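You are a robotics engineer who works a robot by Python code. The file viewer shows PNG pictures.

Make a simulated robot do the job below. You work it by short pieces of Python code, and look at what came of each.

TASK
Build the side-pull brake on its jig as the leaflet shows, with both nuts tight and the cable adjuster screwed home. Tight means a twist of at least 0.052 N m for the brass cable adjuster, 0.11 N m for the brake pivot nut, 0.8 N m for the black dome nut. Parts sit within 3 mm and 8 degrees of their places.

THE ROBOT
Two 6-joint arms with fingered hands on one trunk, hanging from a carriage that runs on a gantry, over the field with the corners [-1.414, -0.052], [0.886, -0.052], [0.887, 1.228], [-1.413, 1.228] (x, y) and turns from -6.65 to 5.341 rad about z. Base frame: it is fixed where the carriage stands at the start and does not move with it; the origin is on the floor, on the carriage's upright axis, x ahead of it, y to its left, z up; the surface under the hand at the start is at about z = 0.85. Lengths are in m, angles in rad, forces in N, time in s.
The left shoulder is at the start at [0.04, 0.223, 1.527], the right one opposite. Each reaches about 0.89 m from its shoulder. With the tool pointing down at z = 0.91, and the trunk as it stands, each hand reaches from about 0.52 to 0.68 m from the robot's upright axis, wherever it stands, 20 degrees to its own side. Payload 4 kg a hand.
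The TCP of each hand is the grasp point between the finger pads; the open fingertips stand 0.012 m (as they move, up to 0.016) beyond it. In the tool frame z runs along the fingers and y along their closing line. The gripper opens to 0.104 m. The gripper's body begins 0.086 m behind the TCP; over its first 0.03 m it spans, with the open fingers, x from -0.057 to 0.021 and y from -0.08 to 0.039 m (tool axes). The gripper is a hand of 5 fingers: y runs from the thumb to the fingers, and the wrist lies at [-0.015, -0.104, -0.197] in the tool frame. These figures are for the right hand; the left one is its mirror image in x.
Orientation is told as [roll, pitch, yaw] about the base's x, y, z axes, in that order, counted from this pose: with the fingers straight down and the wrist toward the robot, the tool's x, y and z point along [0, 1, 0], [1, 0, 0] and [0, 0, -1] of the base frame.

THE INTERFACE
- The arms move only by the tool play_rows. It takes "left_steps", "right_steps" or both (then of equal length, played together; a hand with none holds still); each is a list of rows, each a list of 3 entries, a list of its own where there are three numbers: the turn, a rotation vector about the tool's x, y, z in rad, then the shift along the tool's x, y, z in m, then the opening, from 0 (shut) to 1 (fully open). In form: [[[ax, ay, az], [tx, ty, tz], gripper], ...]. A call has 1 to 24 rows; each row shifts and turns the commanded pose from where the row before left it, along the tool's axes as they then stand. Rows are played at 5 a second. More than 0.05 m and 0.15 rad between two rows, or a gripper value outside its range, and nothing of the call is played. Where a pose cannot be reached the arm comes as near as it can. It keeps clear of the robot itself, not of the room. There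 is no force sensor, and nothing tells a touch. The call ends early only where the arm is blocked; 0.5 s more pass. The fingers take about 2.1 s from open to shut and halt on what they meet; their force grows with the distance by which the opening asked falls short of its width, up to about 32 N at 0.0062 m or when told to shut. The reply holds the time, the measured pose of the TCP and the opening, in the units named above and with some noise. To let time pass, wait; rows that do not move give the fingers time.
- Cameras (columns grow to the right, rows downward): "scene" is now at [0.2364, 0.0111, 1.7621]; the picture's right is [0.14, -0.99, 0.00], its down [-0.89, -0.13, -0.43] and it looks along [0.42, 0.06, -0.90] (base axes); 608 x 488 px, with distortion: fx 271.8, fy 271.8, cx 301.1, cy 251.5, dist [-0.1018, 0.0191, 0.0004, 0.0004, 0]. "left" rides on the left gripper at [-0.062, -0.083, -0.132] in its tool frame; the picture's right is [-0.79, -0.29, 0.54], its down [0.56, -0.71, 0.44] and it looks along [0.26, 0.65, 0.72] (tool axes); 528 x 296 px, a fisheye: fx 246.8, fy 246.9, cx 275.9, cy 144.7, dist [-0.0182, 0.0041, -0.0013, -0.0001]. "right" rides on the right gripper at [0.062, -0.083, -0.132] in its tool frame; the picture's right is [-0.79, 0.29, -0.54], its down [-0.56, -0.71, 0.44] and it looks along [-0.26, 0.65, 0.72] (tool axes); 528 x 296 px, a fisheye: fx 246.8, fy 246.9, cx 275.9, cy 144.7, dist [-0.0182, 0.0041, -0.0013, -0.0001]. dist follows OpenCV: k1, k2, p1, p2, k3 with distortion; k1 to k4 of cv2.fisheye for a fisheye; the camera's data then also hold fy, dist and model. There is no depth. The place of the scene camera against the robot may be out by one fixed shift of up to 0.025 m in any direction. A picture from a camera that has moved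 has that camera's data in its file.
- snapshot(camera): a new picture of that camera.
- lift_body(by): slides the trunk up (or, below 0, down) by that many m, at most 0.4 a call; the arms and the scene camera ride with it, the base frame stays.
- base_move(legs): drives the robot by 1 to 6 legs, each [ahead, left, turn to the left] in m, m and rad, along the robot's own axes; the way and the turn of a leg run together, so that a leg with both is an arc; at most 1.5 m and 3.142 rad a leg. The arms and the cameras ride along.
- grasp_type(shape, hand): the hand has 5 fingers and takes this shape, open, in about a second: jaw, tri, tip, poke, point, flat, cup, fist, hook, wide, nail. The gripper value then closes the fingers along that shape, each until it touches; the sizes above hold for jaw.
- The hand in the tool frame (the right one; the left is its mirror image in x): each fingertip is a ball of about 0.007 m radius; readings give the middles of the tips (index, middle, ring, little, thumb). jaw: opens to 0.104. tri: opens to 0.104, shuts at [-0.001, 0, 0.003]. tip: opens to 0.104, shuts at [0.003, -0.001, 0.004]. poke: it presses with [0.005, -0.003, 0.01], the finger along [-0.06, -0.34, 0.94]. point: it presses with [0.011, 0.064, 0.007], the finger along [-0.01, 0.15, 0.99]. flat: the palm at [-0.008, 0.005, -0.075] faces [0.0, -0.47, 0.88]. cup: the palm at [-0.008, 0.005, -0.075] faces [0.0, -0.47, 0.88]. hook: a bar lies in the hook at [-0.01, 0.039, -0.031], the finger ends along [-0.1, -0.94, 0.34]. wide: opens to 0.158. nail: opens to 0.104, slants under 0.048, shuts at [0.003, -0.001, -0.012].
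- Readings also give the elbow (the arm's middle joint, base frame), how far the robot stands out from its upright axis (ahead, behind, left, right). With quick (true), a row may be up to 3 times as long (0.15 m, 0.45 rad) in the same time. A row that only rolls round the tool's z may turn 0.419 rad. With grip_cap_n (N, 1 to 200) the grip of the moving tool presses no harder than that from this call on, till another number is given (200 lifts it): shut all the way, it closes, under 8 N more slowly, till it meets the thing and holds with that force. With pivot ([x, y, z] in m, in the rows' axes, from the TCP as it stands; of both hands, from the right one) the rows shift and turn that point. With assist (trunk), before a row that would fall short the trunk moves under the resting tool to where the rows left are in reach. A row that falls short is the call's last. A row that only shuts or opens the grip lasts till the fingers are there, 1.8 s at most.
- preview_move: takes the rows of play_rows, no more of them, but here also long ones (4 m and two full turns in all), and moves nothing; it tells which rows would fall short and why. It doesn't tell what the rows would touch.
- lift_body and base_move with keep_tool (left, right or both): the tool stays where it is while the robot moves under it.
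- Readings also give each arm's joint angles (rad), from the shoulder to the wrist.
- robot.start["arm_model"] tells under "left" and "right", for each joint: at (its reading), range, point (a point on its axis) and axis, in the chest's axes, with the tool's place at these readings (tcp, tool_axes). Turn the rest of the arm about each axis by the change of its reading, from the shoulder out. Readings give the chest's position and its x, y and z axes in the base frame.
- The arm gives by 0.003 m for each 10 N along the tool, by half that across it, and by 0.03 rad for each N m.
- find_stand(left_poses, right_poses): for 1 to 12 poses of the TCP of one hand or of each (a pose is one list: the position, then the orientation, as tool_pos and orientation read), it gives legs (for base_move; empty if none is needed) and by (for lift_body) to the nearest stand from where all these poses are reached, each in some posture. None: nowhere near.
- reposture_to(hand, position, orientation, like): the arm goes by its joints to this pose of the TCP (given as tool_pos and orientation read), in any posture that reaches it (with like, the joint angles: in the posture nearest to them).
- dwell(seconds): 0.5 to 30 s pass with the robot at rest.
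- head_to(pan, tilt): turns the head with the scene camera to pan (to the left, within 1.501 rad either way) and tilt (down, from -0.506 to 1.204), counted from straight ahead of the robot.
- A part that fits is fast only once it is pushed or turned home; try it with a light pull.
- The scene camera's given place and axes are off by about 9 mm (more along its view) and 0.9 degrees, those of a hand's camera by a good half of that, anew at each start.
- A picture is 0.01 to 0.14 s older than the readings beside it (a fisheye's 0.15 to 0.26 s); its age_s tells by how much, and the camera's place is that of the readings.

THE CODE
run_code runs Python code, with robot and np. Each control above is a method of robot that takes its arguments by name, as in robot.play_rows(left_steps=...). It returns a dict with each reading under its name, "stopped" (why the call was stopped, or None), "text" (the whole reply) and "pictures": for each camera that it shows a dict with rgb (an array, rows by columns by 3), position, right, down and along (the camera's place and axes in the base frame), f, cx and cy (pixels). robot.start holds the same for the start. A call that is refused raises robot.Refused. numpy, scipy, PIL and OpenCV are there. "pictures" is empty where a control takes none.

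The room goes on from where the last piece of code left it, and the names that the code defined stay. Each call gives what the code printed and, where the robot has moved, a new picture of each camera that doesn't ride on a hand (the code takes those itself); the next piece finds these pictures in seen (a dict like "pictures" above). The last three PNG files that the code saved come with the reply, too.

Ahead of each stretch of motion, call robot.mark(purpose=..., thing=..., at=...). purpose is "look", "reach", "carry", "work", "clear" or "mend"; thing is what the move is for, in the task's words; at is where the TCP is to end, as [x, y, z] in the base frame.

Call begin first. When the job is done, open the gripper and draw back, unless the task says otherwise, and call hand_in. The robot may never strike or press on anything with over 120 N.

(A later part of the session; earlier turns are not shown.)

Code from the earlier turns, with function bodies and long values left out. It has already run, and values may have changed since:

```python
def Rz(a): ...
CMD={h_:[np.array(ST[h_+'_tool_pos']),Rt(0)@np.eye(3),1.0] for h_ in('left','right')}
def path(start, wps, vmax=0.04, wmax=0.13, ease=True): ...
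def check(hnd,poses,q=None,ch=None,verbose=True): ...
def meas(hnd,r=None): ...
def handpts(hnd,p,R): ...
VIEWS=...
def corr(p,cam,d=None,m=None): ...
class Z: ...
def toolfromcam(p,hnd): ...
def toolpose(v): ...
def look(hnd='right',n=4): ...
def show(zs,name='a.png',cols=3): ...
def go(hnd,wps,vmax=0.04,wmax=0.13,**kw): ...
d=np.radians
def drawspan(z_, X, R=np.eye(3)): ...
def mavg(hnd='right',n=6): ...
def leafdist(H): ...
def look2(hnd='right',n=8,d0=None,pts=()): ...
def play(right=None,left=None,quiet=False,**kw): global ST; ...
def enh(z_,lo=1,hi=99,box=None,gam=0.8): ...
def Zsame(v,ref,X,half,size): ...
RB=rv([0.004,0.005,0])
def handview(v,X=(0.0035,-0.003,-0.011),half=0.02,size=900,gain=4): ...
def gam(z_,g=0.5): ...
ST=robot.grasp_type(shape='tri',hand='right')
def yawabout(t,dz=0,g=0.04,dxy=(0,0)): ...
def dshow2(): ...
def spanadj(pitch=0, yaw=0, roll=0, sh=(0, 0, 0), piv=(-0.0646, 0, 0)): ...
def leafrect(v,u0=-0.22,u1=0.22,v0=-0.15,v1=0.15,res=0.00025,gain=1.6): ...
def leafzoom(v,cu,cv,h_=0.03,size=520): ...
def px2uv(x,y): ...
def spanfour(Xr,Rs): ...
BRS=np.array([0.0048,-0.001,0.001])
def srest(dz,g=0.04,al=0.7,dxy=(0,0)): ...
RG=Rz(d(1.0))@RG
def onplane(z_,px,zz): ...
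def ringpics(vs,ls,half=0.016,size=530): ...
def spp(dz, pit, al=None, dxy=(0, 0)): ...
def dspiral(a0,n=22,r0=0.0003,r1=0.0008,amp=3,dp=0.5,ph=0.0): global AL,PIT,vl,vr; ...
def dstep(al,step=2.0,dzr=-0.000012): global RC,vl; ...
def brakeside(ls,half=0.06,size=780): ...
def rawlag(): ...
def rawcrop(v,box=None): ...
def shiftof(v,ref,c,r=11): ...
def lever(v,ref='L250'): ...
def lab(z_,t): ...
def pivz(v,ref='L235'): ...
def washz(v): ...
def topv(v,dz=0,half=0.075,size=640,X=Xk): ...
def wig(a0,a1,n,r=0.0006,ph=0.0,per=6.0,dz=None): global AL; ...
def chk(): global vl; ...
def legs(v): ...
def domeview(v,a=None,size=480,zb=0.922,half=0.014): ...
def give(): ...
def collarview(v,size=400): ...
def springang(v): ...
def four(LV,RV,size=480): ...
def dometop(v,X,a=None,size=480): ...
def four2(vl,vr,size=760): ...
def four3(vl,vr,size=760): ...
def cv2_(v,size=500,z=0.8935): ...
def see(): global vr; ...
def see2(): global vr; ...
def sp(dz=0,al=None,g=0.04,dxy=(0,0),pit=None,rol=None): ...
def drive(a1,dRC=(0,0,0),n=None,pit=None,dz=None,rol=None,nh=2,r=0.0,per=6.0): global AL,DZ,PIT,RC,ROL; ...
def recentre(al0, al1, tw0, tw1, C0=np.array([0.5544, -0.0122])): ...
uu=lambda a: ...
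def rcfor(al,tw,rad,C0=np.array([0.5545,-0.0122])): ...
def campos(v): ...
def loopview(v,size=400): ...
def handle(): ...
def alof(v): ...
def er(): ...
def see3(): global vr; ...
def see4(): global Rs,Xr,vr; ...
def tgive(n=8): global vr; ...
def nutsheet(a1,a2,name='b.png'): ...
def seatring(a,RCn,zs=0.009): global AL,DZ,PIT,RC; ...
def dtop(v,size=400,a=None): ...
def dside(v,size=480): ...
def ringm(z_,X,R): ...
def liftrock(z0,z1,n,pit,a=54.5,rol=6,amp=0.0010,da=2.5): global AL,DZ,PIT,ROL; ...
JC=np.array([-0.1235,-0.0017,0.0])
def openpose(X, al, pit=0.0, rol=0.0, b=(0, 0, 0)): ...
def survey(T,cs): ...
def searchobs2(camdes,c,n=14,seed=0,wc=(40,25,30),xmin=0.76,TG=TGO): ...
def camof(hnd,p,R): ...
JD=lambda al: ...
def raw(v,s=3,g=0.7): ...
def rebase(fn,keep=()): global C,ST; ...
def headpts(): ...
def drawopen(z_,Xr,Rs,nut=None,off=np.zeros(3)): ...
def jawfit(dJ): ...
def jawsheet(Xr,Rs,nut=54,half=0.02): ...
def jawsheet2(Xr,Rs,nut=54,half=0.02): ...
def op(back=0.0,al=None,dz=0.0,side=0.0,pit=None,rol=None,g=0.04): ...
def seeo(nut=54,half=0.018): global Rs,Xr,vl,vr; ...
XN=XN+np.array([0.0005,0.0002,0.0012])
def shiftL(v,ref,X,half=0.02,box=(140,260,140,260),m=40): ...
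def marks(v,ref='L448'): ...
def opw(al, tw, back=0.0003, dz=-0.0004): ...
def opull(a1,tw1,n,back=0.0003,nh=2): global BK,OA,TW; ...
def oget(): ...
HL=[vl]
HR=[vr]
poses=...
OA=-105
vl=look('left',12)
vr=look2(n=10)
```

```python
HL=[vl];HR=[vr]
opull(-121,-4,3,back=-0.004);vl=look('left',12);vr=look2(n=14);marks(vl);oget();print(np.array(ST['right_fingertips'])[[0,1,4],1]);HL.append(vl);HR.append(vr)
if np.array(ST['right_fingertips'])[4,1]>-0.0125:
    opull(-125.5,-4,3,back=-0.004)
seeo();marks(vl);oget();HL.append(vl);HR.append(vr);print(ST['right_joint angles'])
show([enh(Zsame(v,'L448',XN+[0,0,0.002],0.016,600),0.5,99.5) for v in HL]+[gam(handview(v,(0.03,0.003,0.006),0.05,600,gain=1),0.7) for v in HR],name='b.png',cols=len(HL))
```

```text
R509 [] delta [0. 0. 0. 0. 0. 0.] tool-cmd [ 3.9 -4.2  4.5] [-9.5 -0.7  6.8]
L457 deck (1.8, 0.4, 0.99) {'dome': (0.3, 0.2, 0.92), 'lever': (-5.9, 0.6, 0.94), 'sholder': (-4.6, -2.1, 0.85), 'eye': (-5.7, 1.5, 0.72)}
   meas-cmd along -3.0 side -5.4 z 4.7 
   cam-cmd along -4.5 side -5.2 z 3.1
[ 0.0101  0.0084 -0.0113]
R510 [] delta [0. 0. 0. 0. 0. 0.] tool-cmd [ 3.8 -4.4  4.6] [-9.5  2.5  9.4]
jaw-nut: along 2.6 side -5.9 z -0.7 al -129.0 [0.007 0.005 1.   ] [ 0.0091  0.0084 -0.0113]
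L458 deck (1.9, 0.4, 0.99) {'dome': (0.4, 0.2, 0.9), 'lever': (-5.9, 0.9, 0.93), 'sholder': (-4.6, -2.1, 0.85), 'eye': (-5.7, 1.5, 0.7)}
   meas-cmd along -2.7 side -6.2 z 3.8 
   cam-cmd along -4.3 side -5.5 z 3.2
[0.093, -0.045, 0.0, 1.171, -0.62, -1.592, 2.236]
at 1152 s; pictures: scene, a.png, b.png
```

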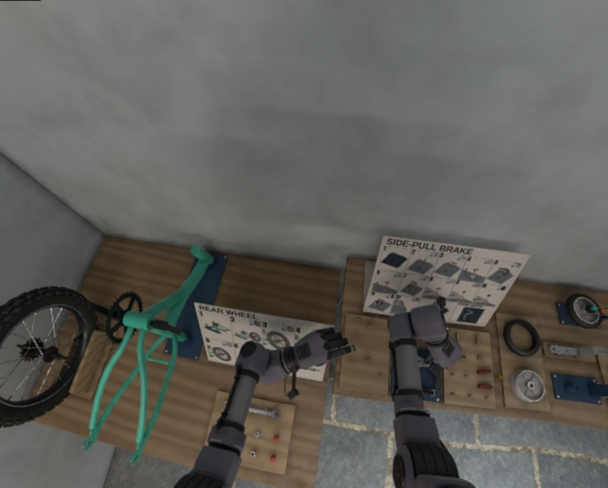

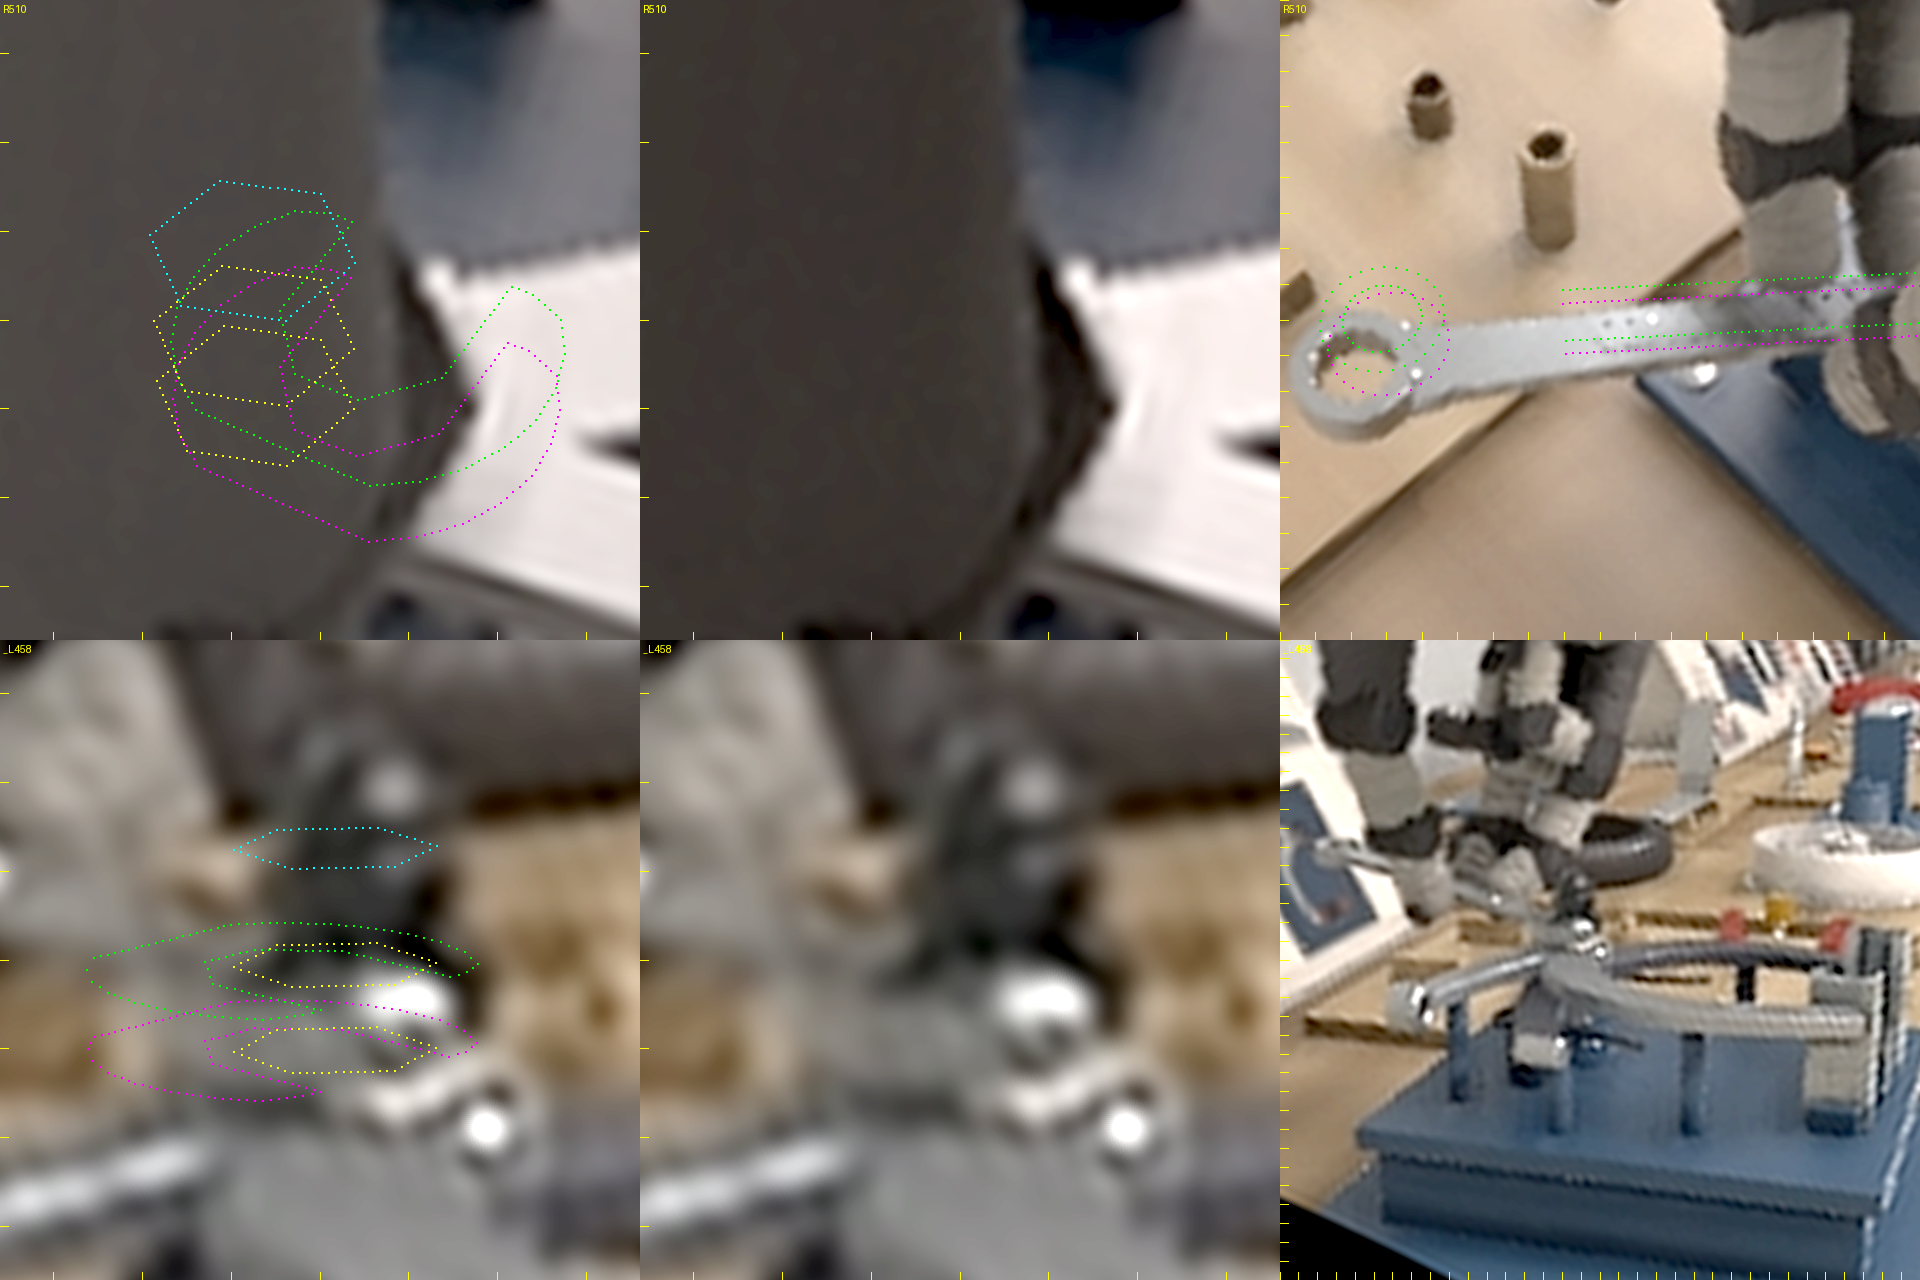

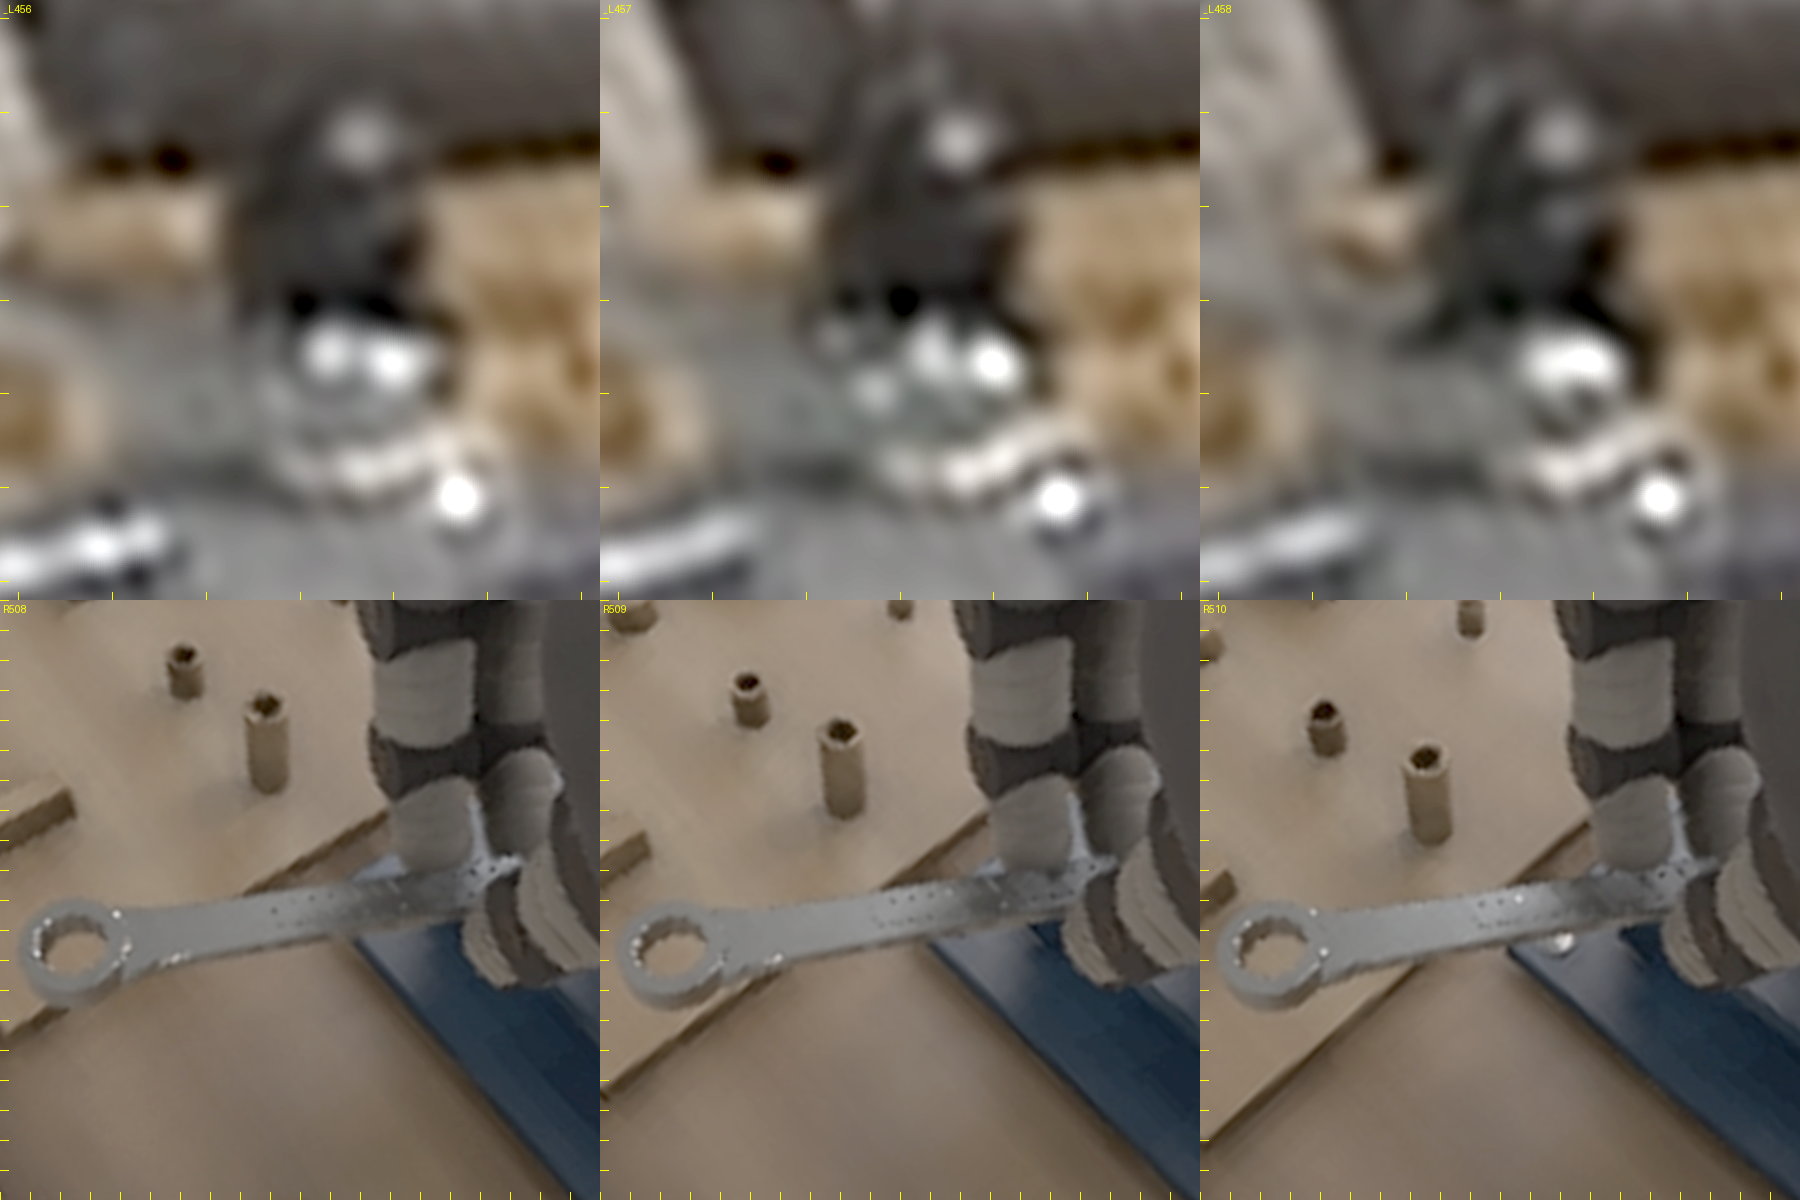

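```python
def ogive(n=12):
    es=[]
    for i in range(n):
        p=robot.snapshot(camera='right')['pictures']['right'] if False else None
    return None
opull(-129.5,-4,3,back=-0.004);seeo();marks(vl);oget();HL.append(vl);HR.append(vr);print(ST['right_joint angles'])
show([enh(Zsame(v,'L448',XN+[0,0,0.002],0.016,480),0.5,99.5) for v in HL]+[gam(handview(v,(0.03,0.003,0.006),0.05,480,gain=1),0.7) for v in HR],name='b.png',cols=len(HL))
```

```text
R511 [] delta [0. 0. 0. 0. 0. 0.] tool-cmd [ 7.  -5.5  5.7] [-12.6  -0.7  11. ]
jaw-nut: along 3.2 side -9.2 z 0.4 al -132.9 [0.004 0.008 1.   ] [ 0.0081  0.0084 -0.0125]
L459 deck (2.4, 0.5, 0.99) {'dome': (0.4, 0.4, 0.82), 'lever': (-6.1, 1.0, 0.95), 'sholder': (-4.8, -2.0, 0.85), 'eye': (-5.9, 1.3, 0.59)}
   meas-cmd along -2.1 side -6.9 z 5.8 
   cam-cmd along -3.5 side -9.0 z 4.2
[0.106, -0.037, 0.0, 1.159, -0.586, -1.625, 2.288]
at 1154 s; pictures: scene, a.png, b.png
```

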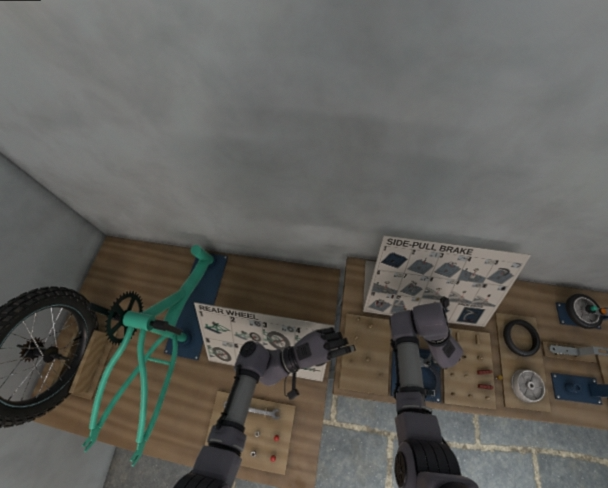

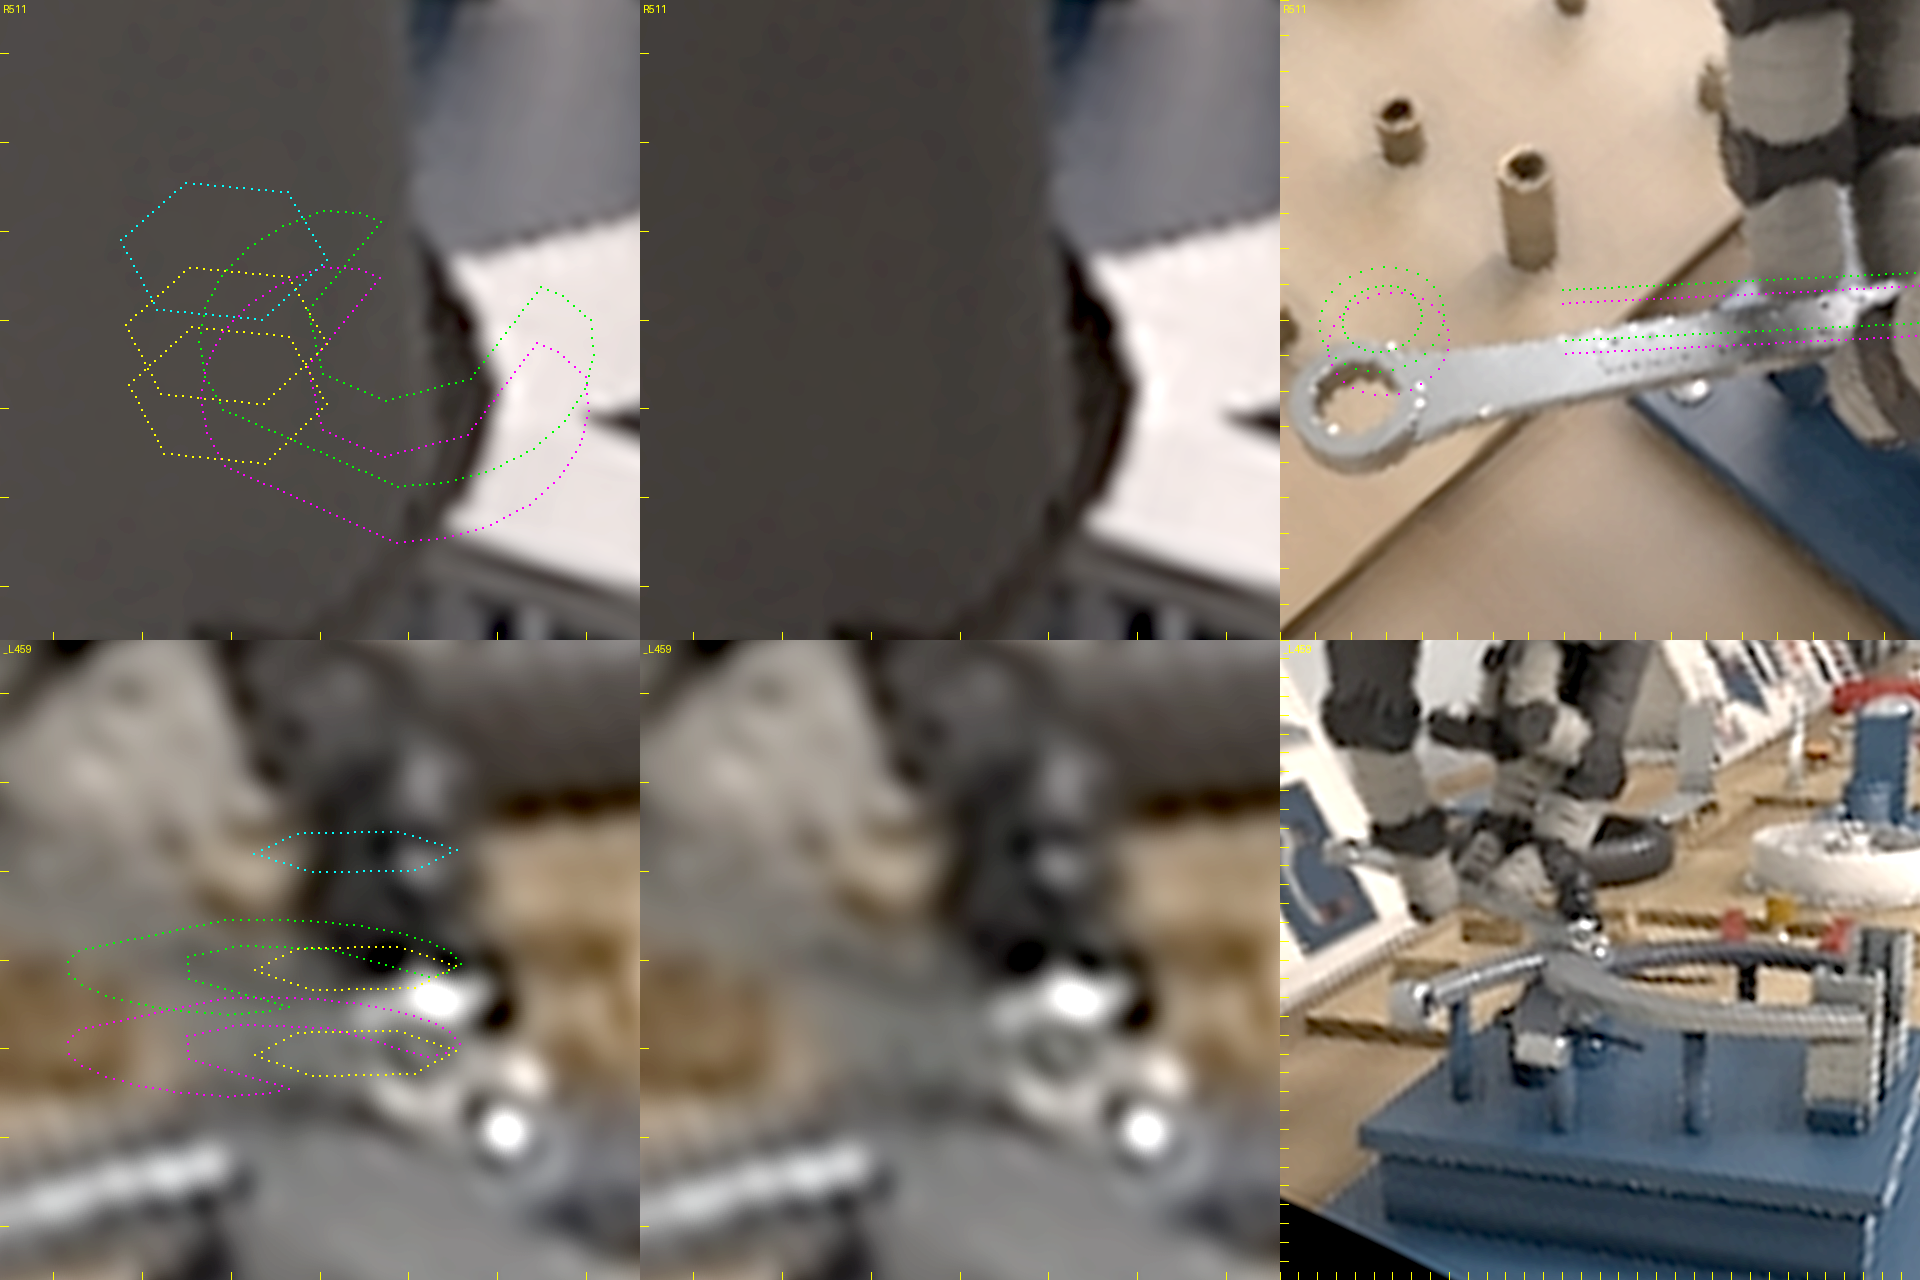

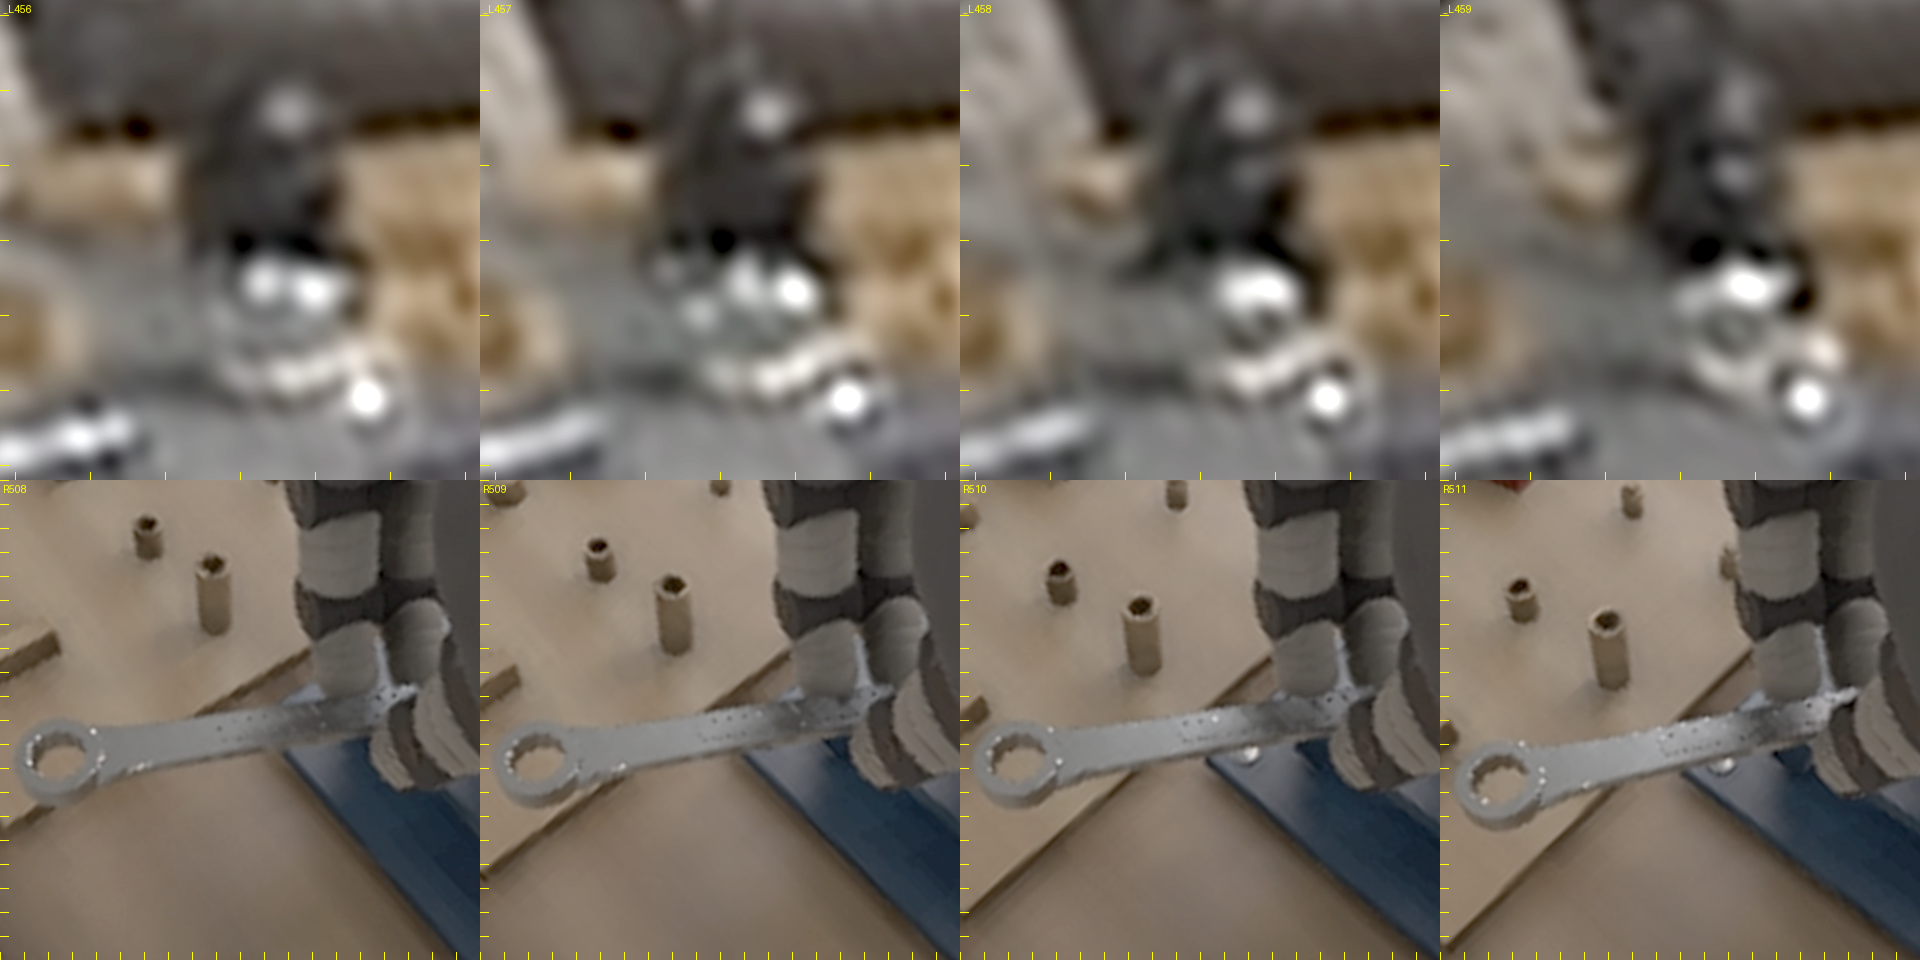

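```python
robot.mark(purpose='clear',thing='spanner off the brake pivot nut',at=list(opw(-115,0,0.016)[0]))
poses=[opw(-126,-3,-0.0035),opw(-122,-2,-0.003),opw(-118.5,-1,-0.002),opw(-116,0,-0.001),opw(-115.5,0,0.001),opw(-116.5,0,0.003),opw(-115.5,0,0.005)]
play(right=poses+[poses[-1]]*2,quiet=True);OA=-115.5;TW=0;BK=0.005;seeo(nut=24);marks(vl);oget()
```

```text
R512 [] delta [0. 0. 0. 0. 0. 0.] tool-cmd [ 3.7 -1.9  5. ] [-11.4  -0.2   4.5]
jaw-nut: along -3.5 side -1.5 z -0.3 al -115.2 [0.005 0.007 1.   ] [ 0.0101  0.0084 -0.01  ]
L460 deck (0.8, 0.9, 0.98) {'dome': (-0.1, 0.1, 0.93), 'lever': (-4.0, 0.7, 0.95), 'sholder': (-3.5, -1.6, 0.86), 'eye': (-4.2, 1.2, 0.63)}
   meas-cmd along 0.8 side -4.0 z 3.9 
   cam-cmd along -2.7 side -4.5 z 3.6
at 1156 s; pictures: scene, a.png
```

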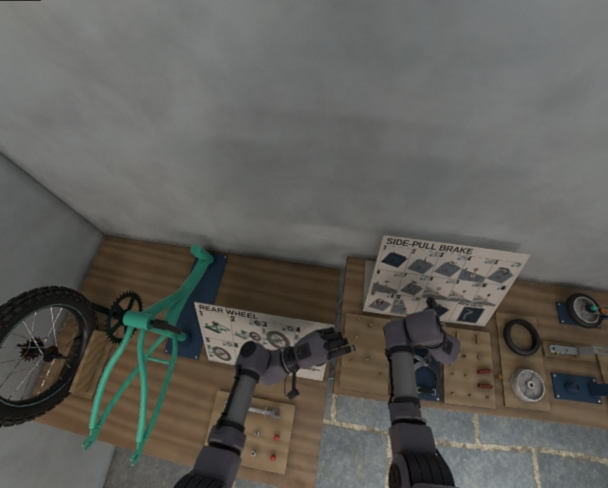

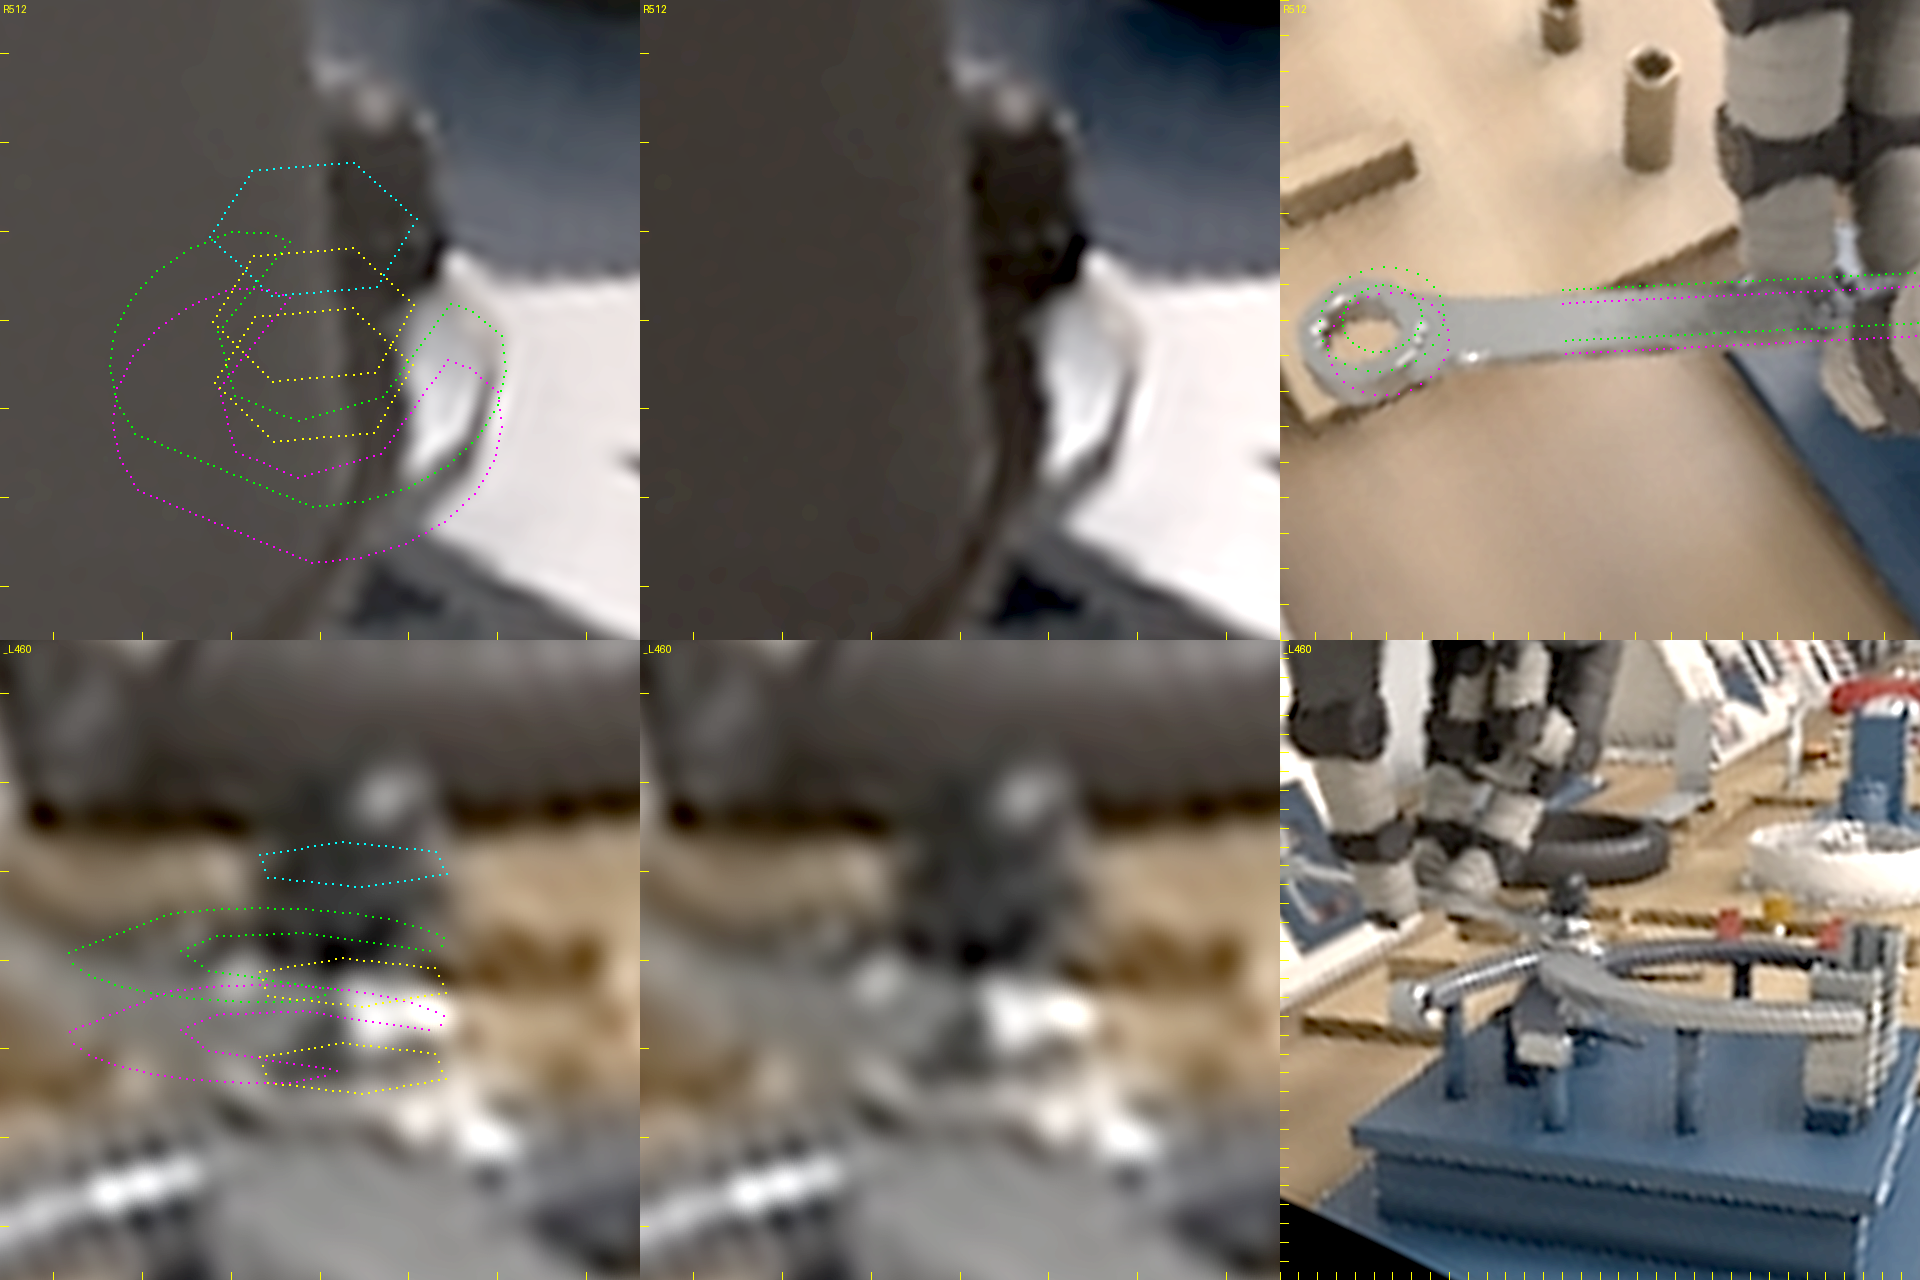

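```python
P1=[opw(-115.5,0,b_,dz=z_) for b_,z_ in ((0.008,-0.0003),(0.012,0.0),(0.016,0.001),(0.019,0.005))]
RingT,SpT=spanadj(pitch=d(0.8),yaw=d(0.8),sh=(0.0025,0,0));print(RingT,BRS)
pa,Ra,_=P1[-1];hv=srest(0.02)
mid=(np.array([0.50,-0.088,0.958]),Rz(d(20))@Ra,0.04);mid2=(np.array([0.415,-0.108,0.935]),Rz(d(-12))@hv[1],0.04)
PR=P1+path(list(P1[-1]),[(pa+[-0.004,-0.004,0.018],Rz(d(4))@Ra,0.04,0.012),mid,mid2,hv+(0.018,)],0.03,0.14)
print(len(PR),check('right',PR,verbose=False))
for p in PR[3::2]:
    Rt_=RB.T@p[1];Rs_=Rt_@SpT;Xr_=p[0]+Rt_@RingT+[0.003,-0.002,0.004];H_=np.vstack([handpts('right',p[0],p[1]),Xr_,Xr_+Rs_@JC]);print(p[0].round(3),'ring',Xr_.round(3),'jaw',(Xr_+Rs_@JC).round(3),leafdist(H_)[0].min().round(3))
```

```text
[0.0658 0.0088 0.0112] [ 0.0048 -0.001   0.001 ]
22 (np.float64(7.669341889543747e-06), np.float64(0.13925173197321808), np.float64(0.24677380913403985), array([ 0.0732,  0.5439,  1.0329,  1.0928, -0.6732, -0.7188]))
[ 0.526 -0.082  0.924] ring [ 0.501 -0.144  0.921] jaw [ 0.551 -0.031  0.923] 0.041
[ 0.522 -0.086  0.942] ring [ 0.501 -0.15   0.939] jaw [ 0.543 -0.034  0.941] 0.044
[ 0.5   -0.088  0.958] ring [ 0.497 -0.157  0.955] jaw [ 0.506 -0.033  0.956] 0.047
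[ 0.485 -0.092  0.954] ring [ 0.499 -0.159  0.951] jaw [ 0.475 -0.038  0.952] 0.042
[ 0.469 -0.095  0.95 ] ring [ 0.501 -0.158  0.947] jaw [ 0.446 -0.047  0.948] 0.042
[ 0.454 -0.099  0.945] ring [ 0.5   -0.152  0.943] jaw [ 0.418 -0.059  0.944] 0.045
[ 0.438 -0.103  0.941] ring [ 0.497 -0.142  0.939] jaw [ 0.393 -0.074  0.939] 0.046
[ 0.423 -0.106  0.937] ring [ 0.489 -0.13   0.935] jaw [ 0.372 -0.092  0.935] 0.039
[ 0.404 -0.11   0.921] ring [ 0.473 -0.121  0.919] jaw [ 0.351 -0.107  0.919] 0.03
[ 0.382 -0.115  0.894] ring [ 0.452 -0.116  0.892] jaw [ 0.329 -0.12   0.892] 0.012
at 1156 s; pictures: none, as the robot has not moved
```

```python
print('earlier',leafdist(handpts('right',np.array([0.386,-0.1145,0.874]),RG))[0].round(3));print('now',leafdist(handpts('right',srest(0)[0]+[0.004,-0.001,0.003],srest(0)[1]))[0].round(3));print(RG[:,2],srest(0)[1][:,2])
robot.mark(purpose='carry',thing='spanner back to its rests',at=list(srest(0)[0]))
play(right=PR+[PR[-1]]*2)
vl=look('left',12);vr=look2(n=12);pp,RR=toolpose(vr);Xr=pp+RR@RingT;Rs=RR@SpT;print(Xr,np.degrees(np.arctan2(Rs[1,0],Rs[0,0])),Rs[:,2]);marks(vl)
show([drawspan(gam(Z(vr,Xr+Rs@[-0.03,0,0],0.045,'side',640),0.8),Xr,Rs),drawopen(drawspan(enh(Zsame(vl,'L448',Xr+Rs@[-0.03,0,-0.01],0.05,640),0.5,99.5),Xr,Rs),Xr,Rs),enh(Zsame(vl,'L448',Xr+Rs@[-0.03,0,-0.01],0.05,640),0.5,99.5),
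      gam(Z(vr,[0.42,-0.115,0.867],0.06,'top',640),0.8),enh(Zsame(vl,'L448',[0.565,0.0,0.91],0.085,640),0.5,99.5),gam(Z(vr,Xr,0.015,'side',640),0.8)],cols=3)
```

```text
earlier [0.038 0.005 0.014 0.112 0.184 0.236 0.096]
now [0.039 0.005 0.002 0.111 0.188 0.226 0.083]
[-0.0065 -0.0444 -0.999 ] [ 0.0703  0.0147 -0.9974]
right t 1160.9 cmd [ 0.382  -0.1149  0.8942] meas-cmd mm [ 3.4 -2.3  2.8] rot mrad [-7. -4.  9.] w 0.0068 chest z 1.5489 stopped None
R513 ['scr_bl', 'scr_br'] delta [ 0.1  0.6 -0.1 -1.   0.2 -0.6] tool-cmd [ 2.8 -2.1  3.1] [-6.8 -5.5  6.6]
[ 0.4518 -0.116   0.8912] 1.0796596396138878 [-0.0005  0.0028  1.    ]
L461 deck (0.3, 1.1, 0.98) {'dome': (-0.1, -0.5, 0.91), 'lever': (-3.1, -0.2, 0.95), 'sholder': (-2.9, -1.7, 0.89), 'eye': (-3.1, 0.1, 0.77)}
at 1161 s; pictures: scene, a.png
```

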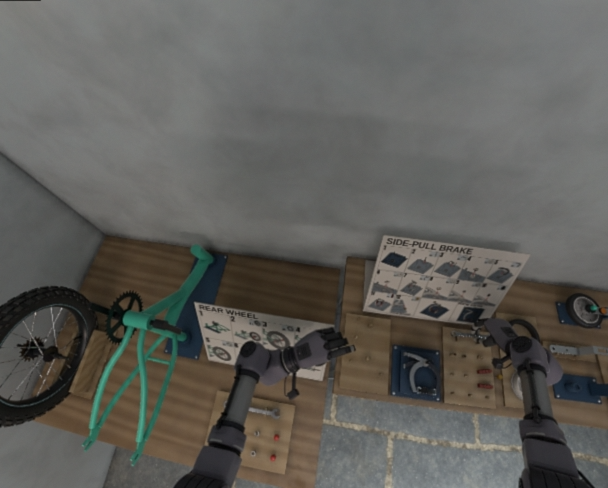

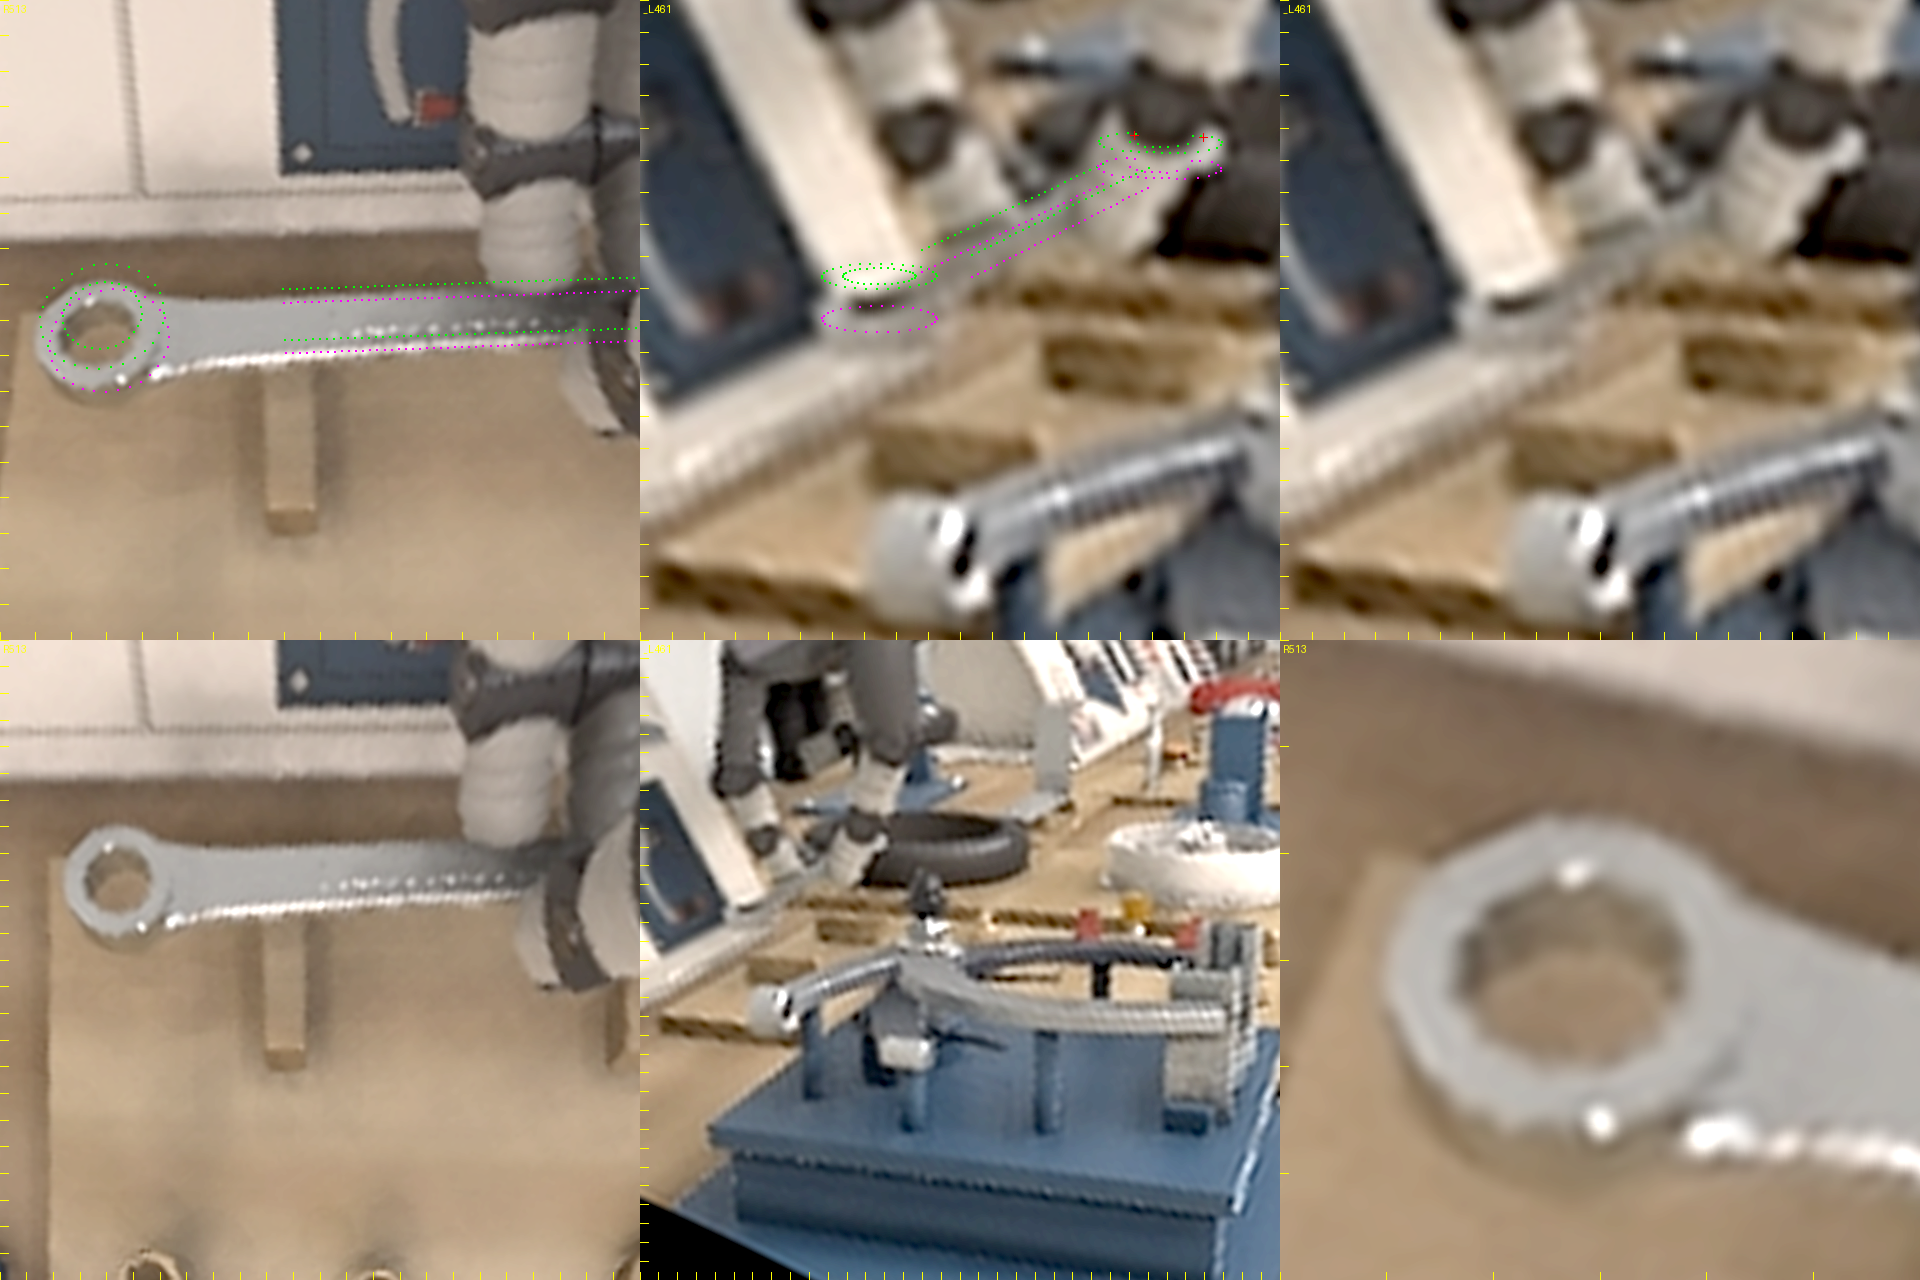

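```python
RingT,SpT=spanadj(pitch=d(1.3),roll=d(1.5),sh=(0.0003,0,-0.0022))
dn=srest(-0.0024,dxy=(0.002,0.003));print(leafdist(handpts('right',dn[0]+[0.003,-0.002,0.003],dn[1]))[0].round(3))
go('right',[srest(0.004,dxy=(0.002,0.003))+(0.005,),dn+(0.002,),(None,None,None),(None,None,None)],wmax=0.03,quiet=True)
vl=look('left',12);vr=look2(n=12);pp,RR=toolpose(vr);Xr=pp+RR@RingT;Rs=RR@SpT;print(Xr,np.degrees(np.arctan2(Rs[1,0],Rs[0,0])),Rs[:,2],np.array(ST['right_fingertips'])[[0,1,4],1])
show([drawspan(gam(Z(vr,Xr+Rs@[-0.03,0,0],0.045,'side',640),0.8),Xr,Rs),enh(Zsame(vl,'L448',Xr+Rs@[-0.05,0,0],0.05,640),0.5,99.5),gam(Z(vr,[0.42,-0.115,0.869],0.06,'top',640),0.8),
      gam(Z('R251',[0.42,-0.115,0.869],0.06,'top',640),0.8),gam(Z('R303',[0.42,-0.115,0.869],0.06,'top',640),0.8),gam(Z(vr,Xr+Rs@[-0.03,0,0],0.02,'side',640),0.8)],cols=3)
```

```text
[0.04  0.009 0.005 0.113 0.192 0.23  0.086]
R514 ['scr_bl', 'scr_br'] delta [ 0.1  0.6  0.6 -1.3  0.1 -0.4] tool-cmd [ 4.2 -1.7  3.1] [-6.6  0.6  8.9]
[ 0.4551 -0.1125  0.8683] 1.208595485265719 [0.0056 0.0027 1.    ] [ 0.01    0.0093 -0.0095]
at 1163 s; pictures: scene, a.png
```

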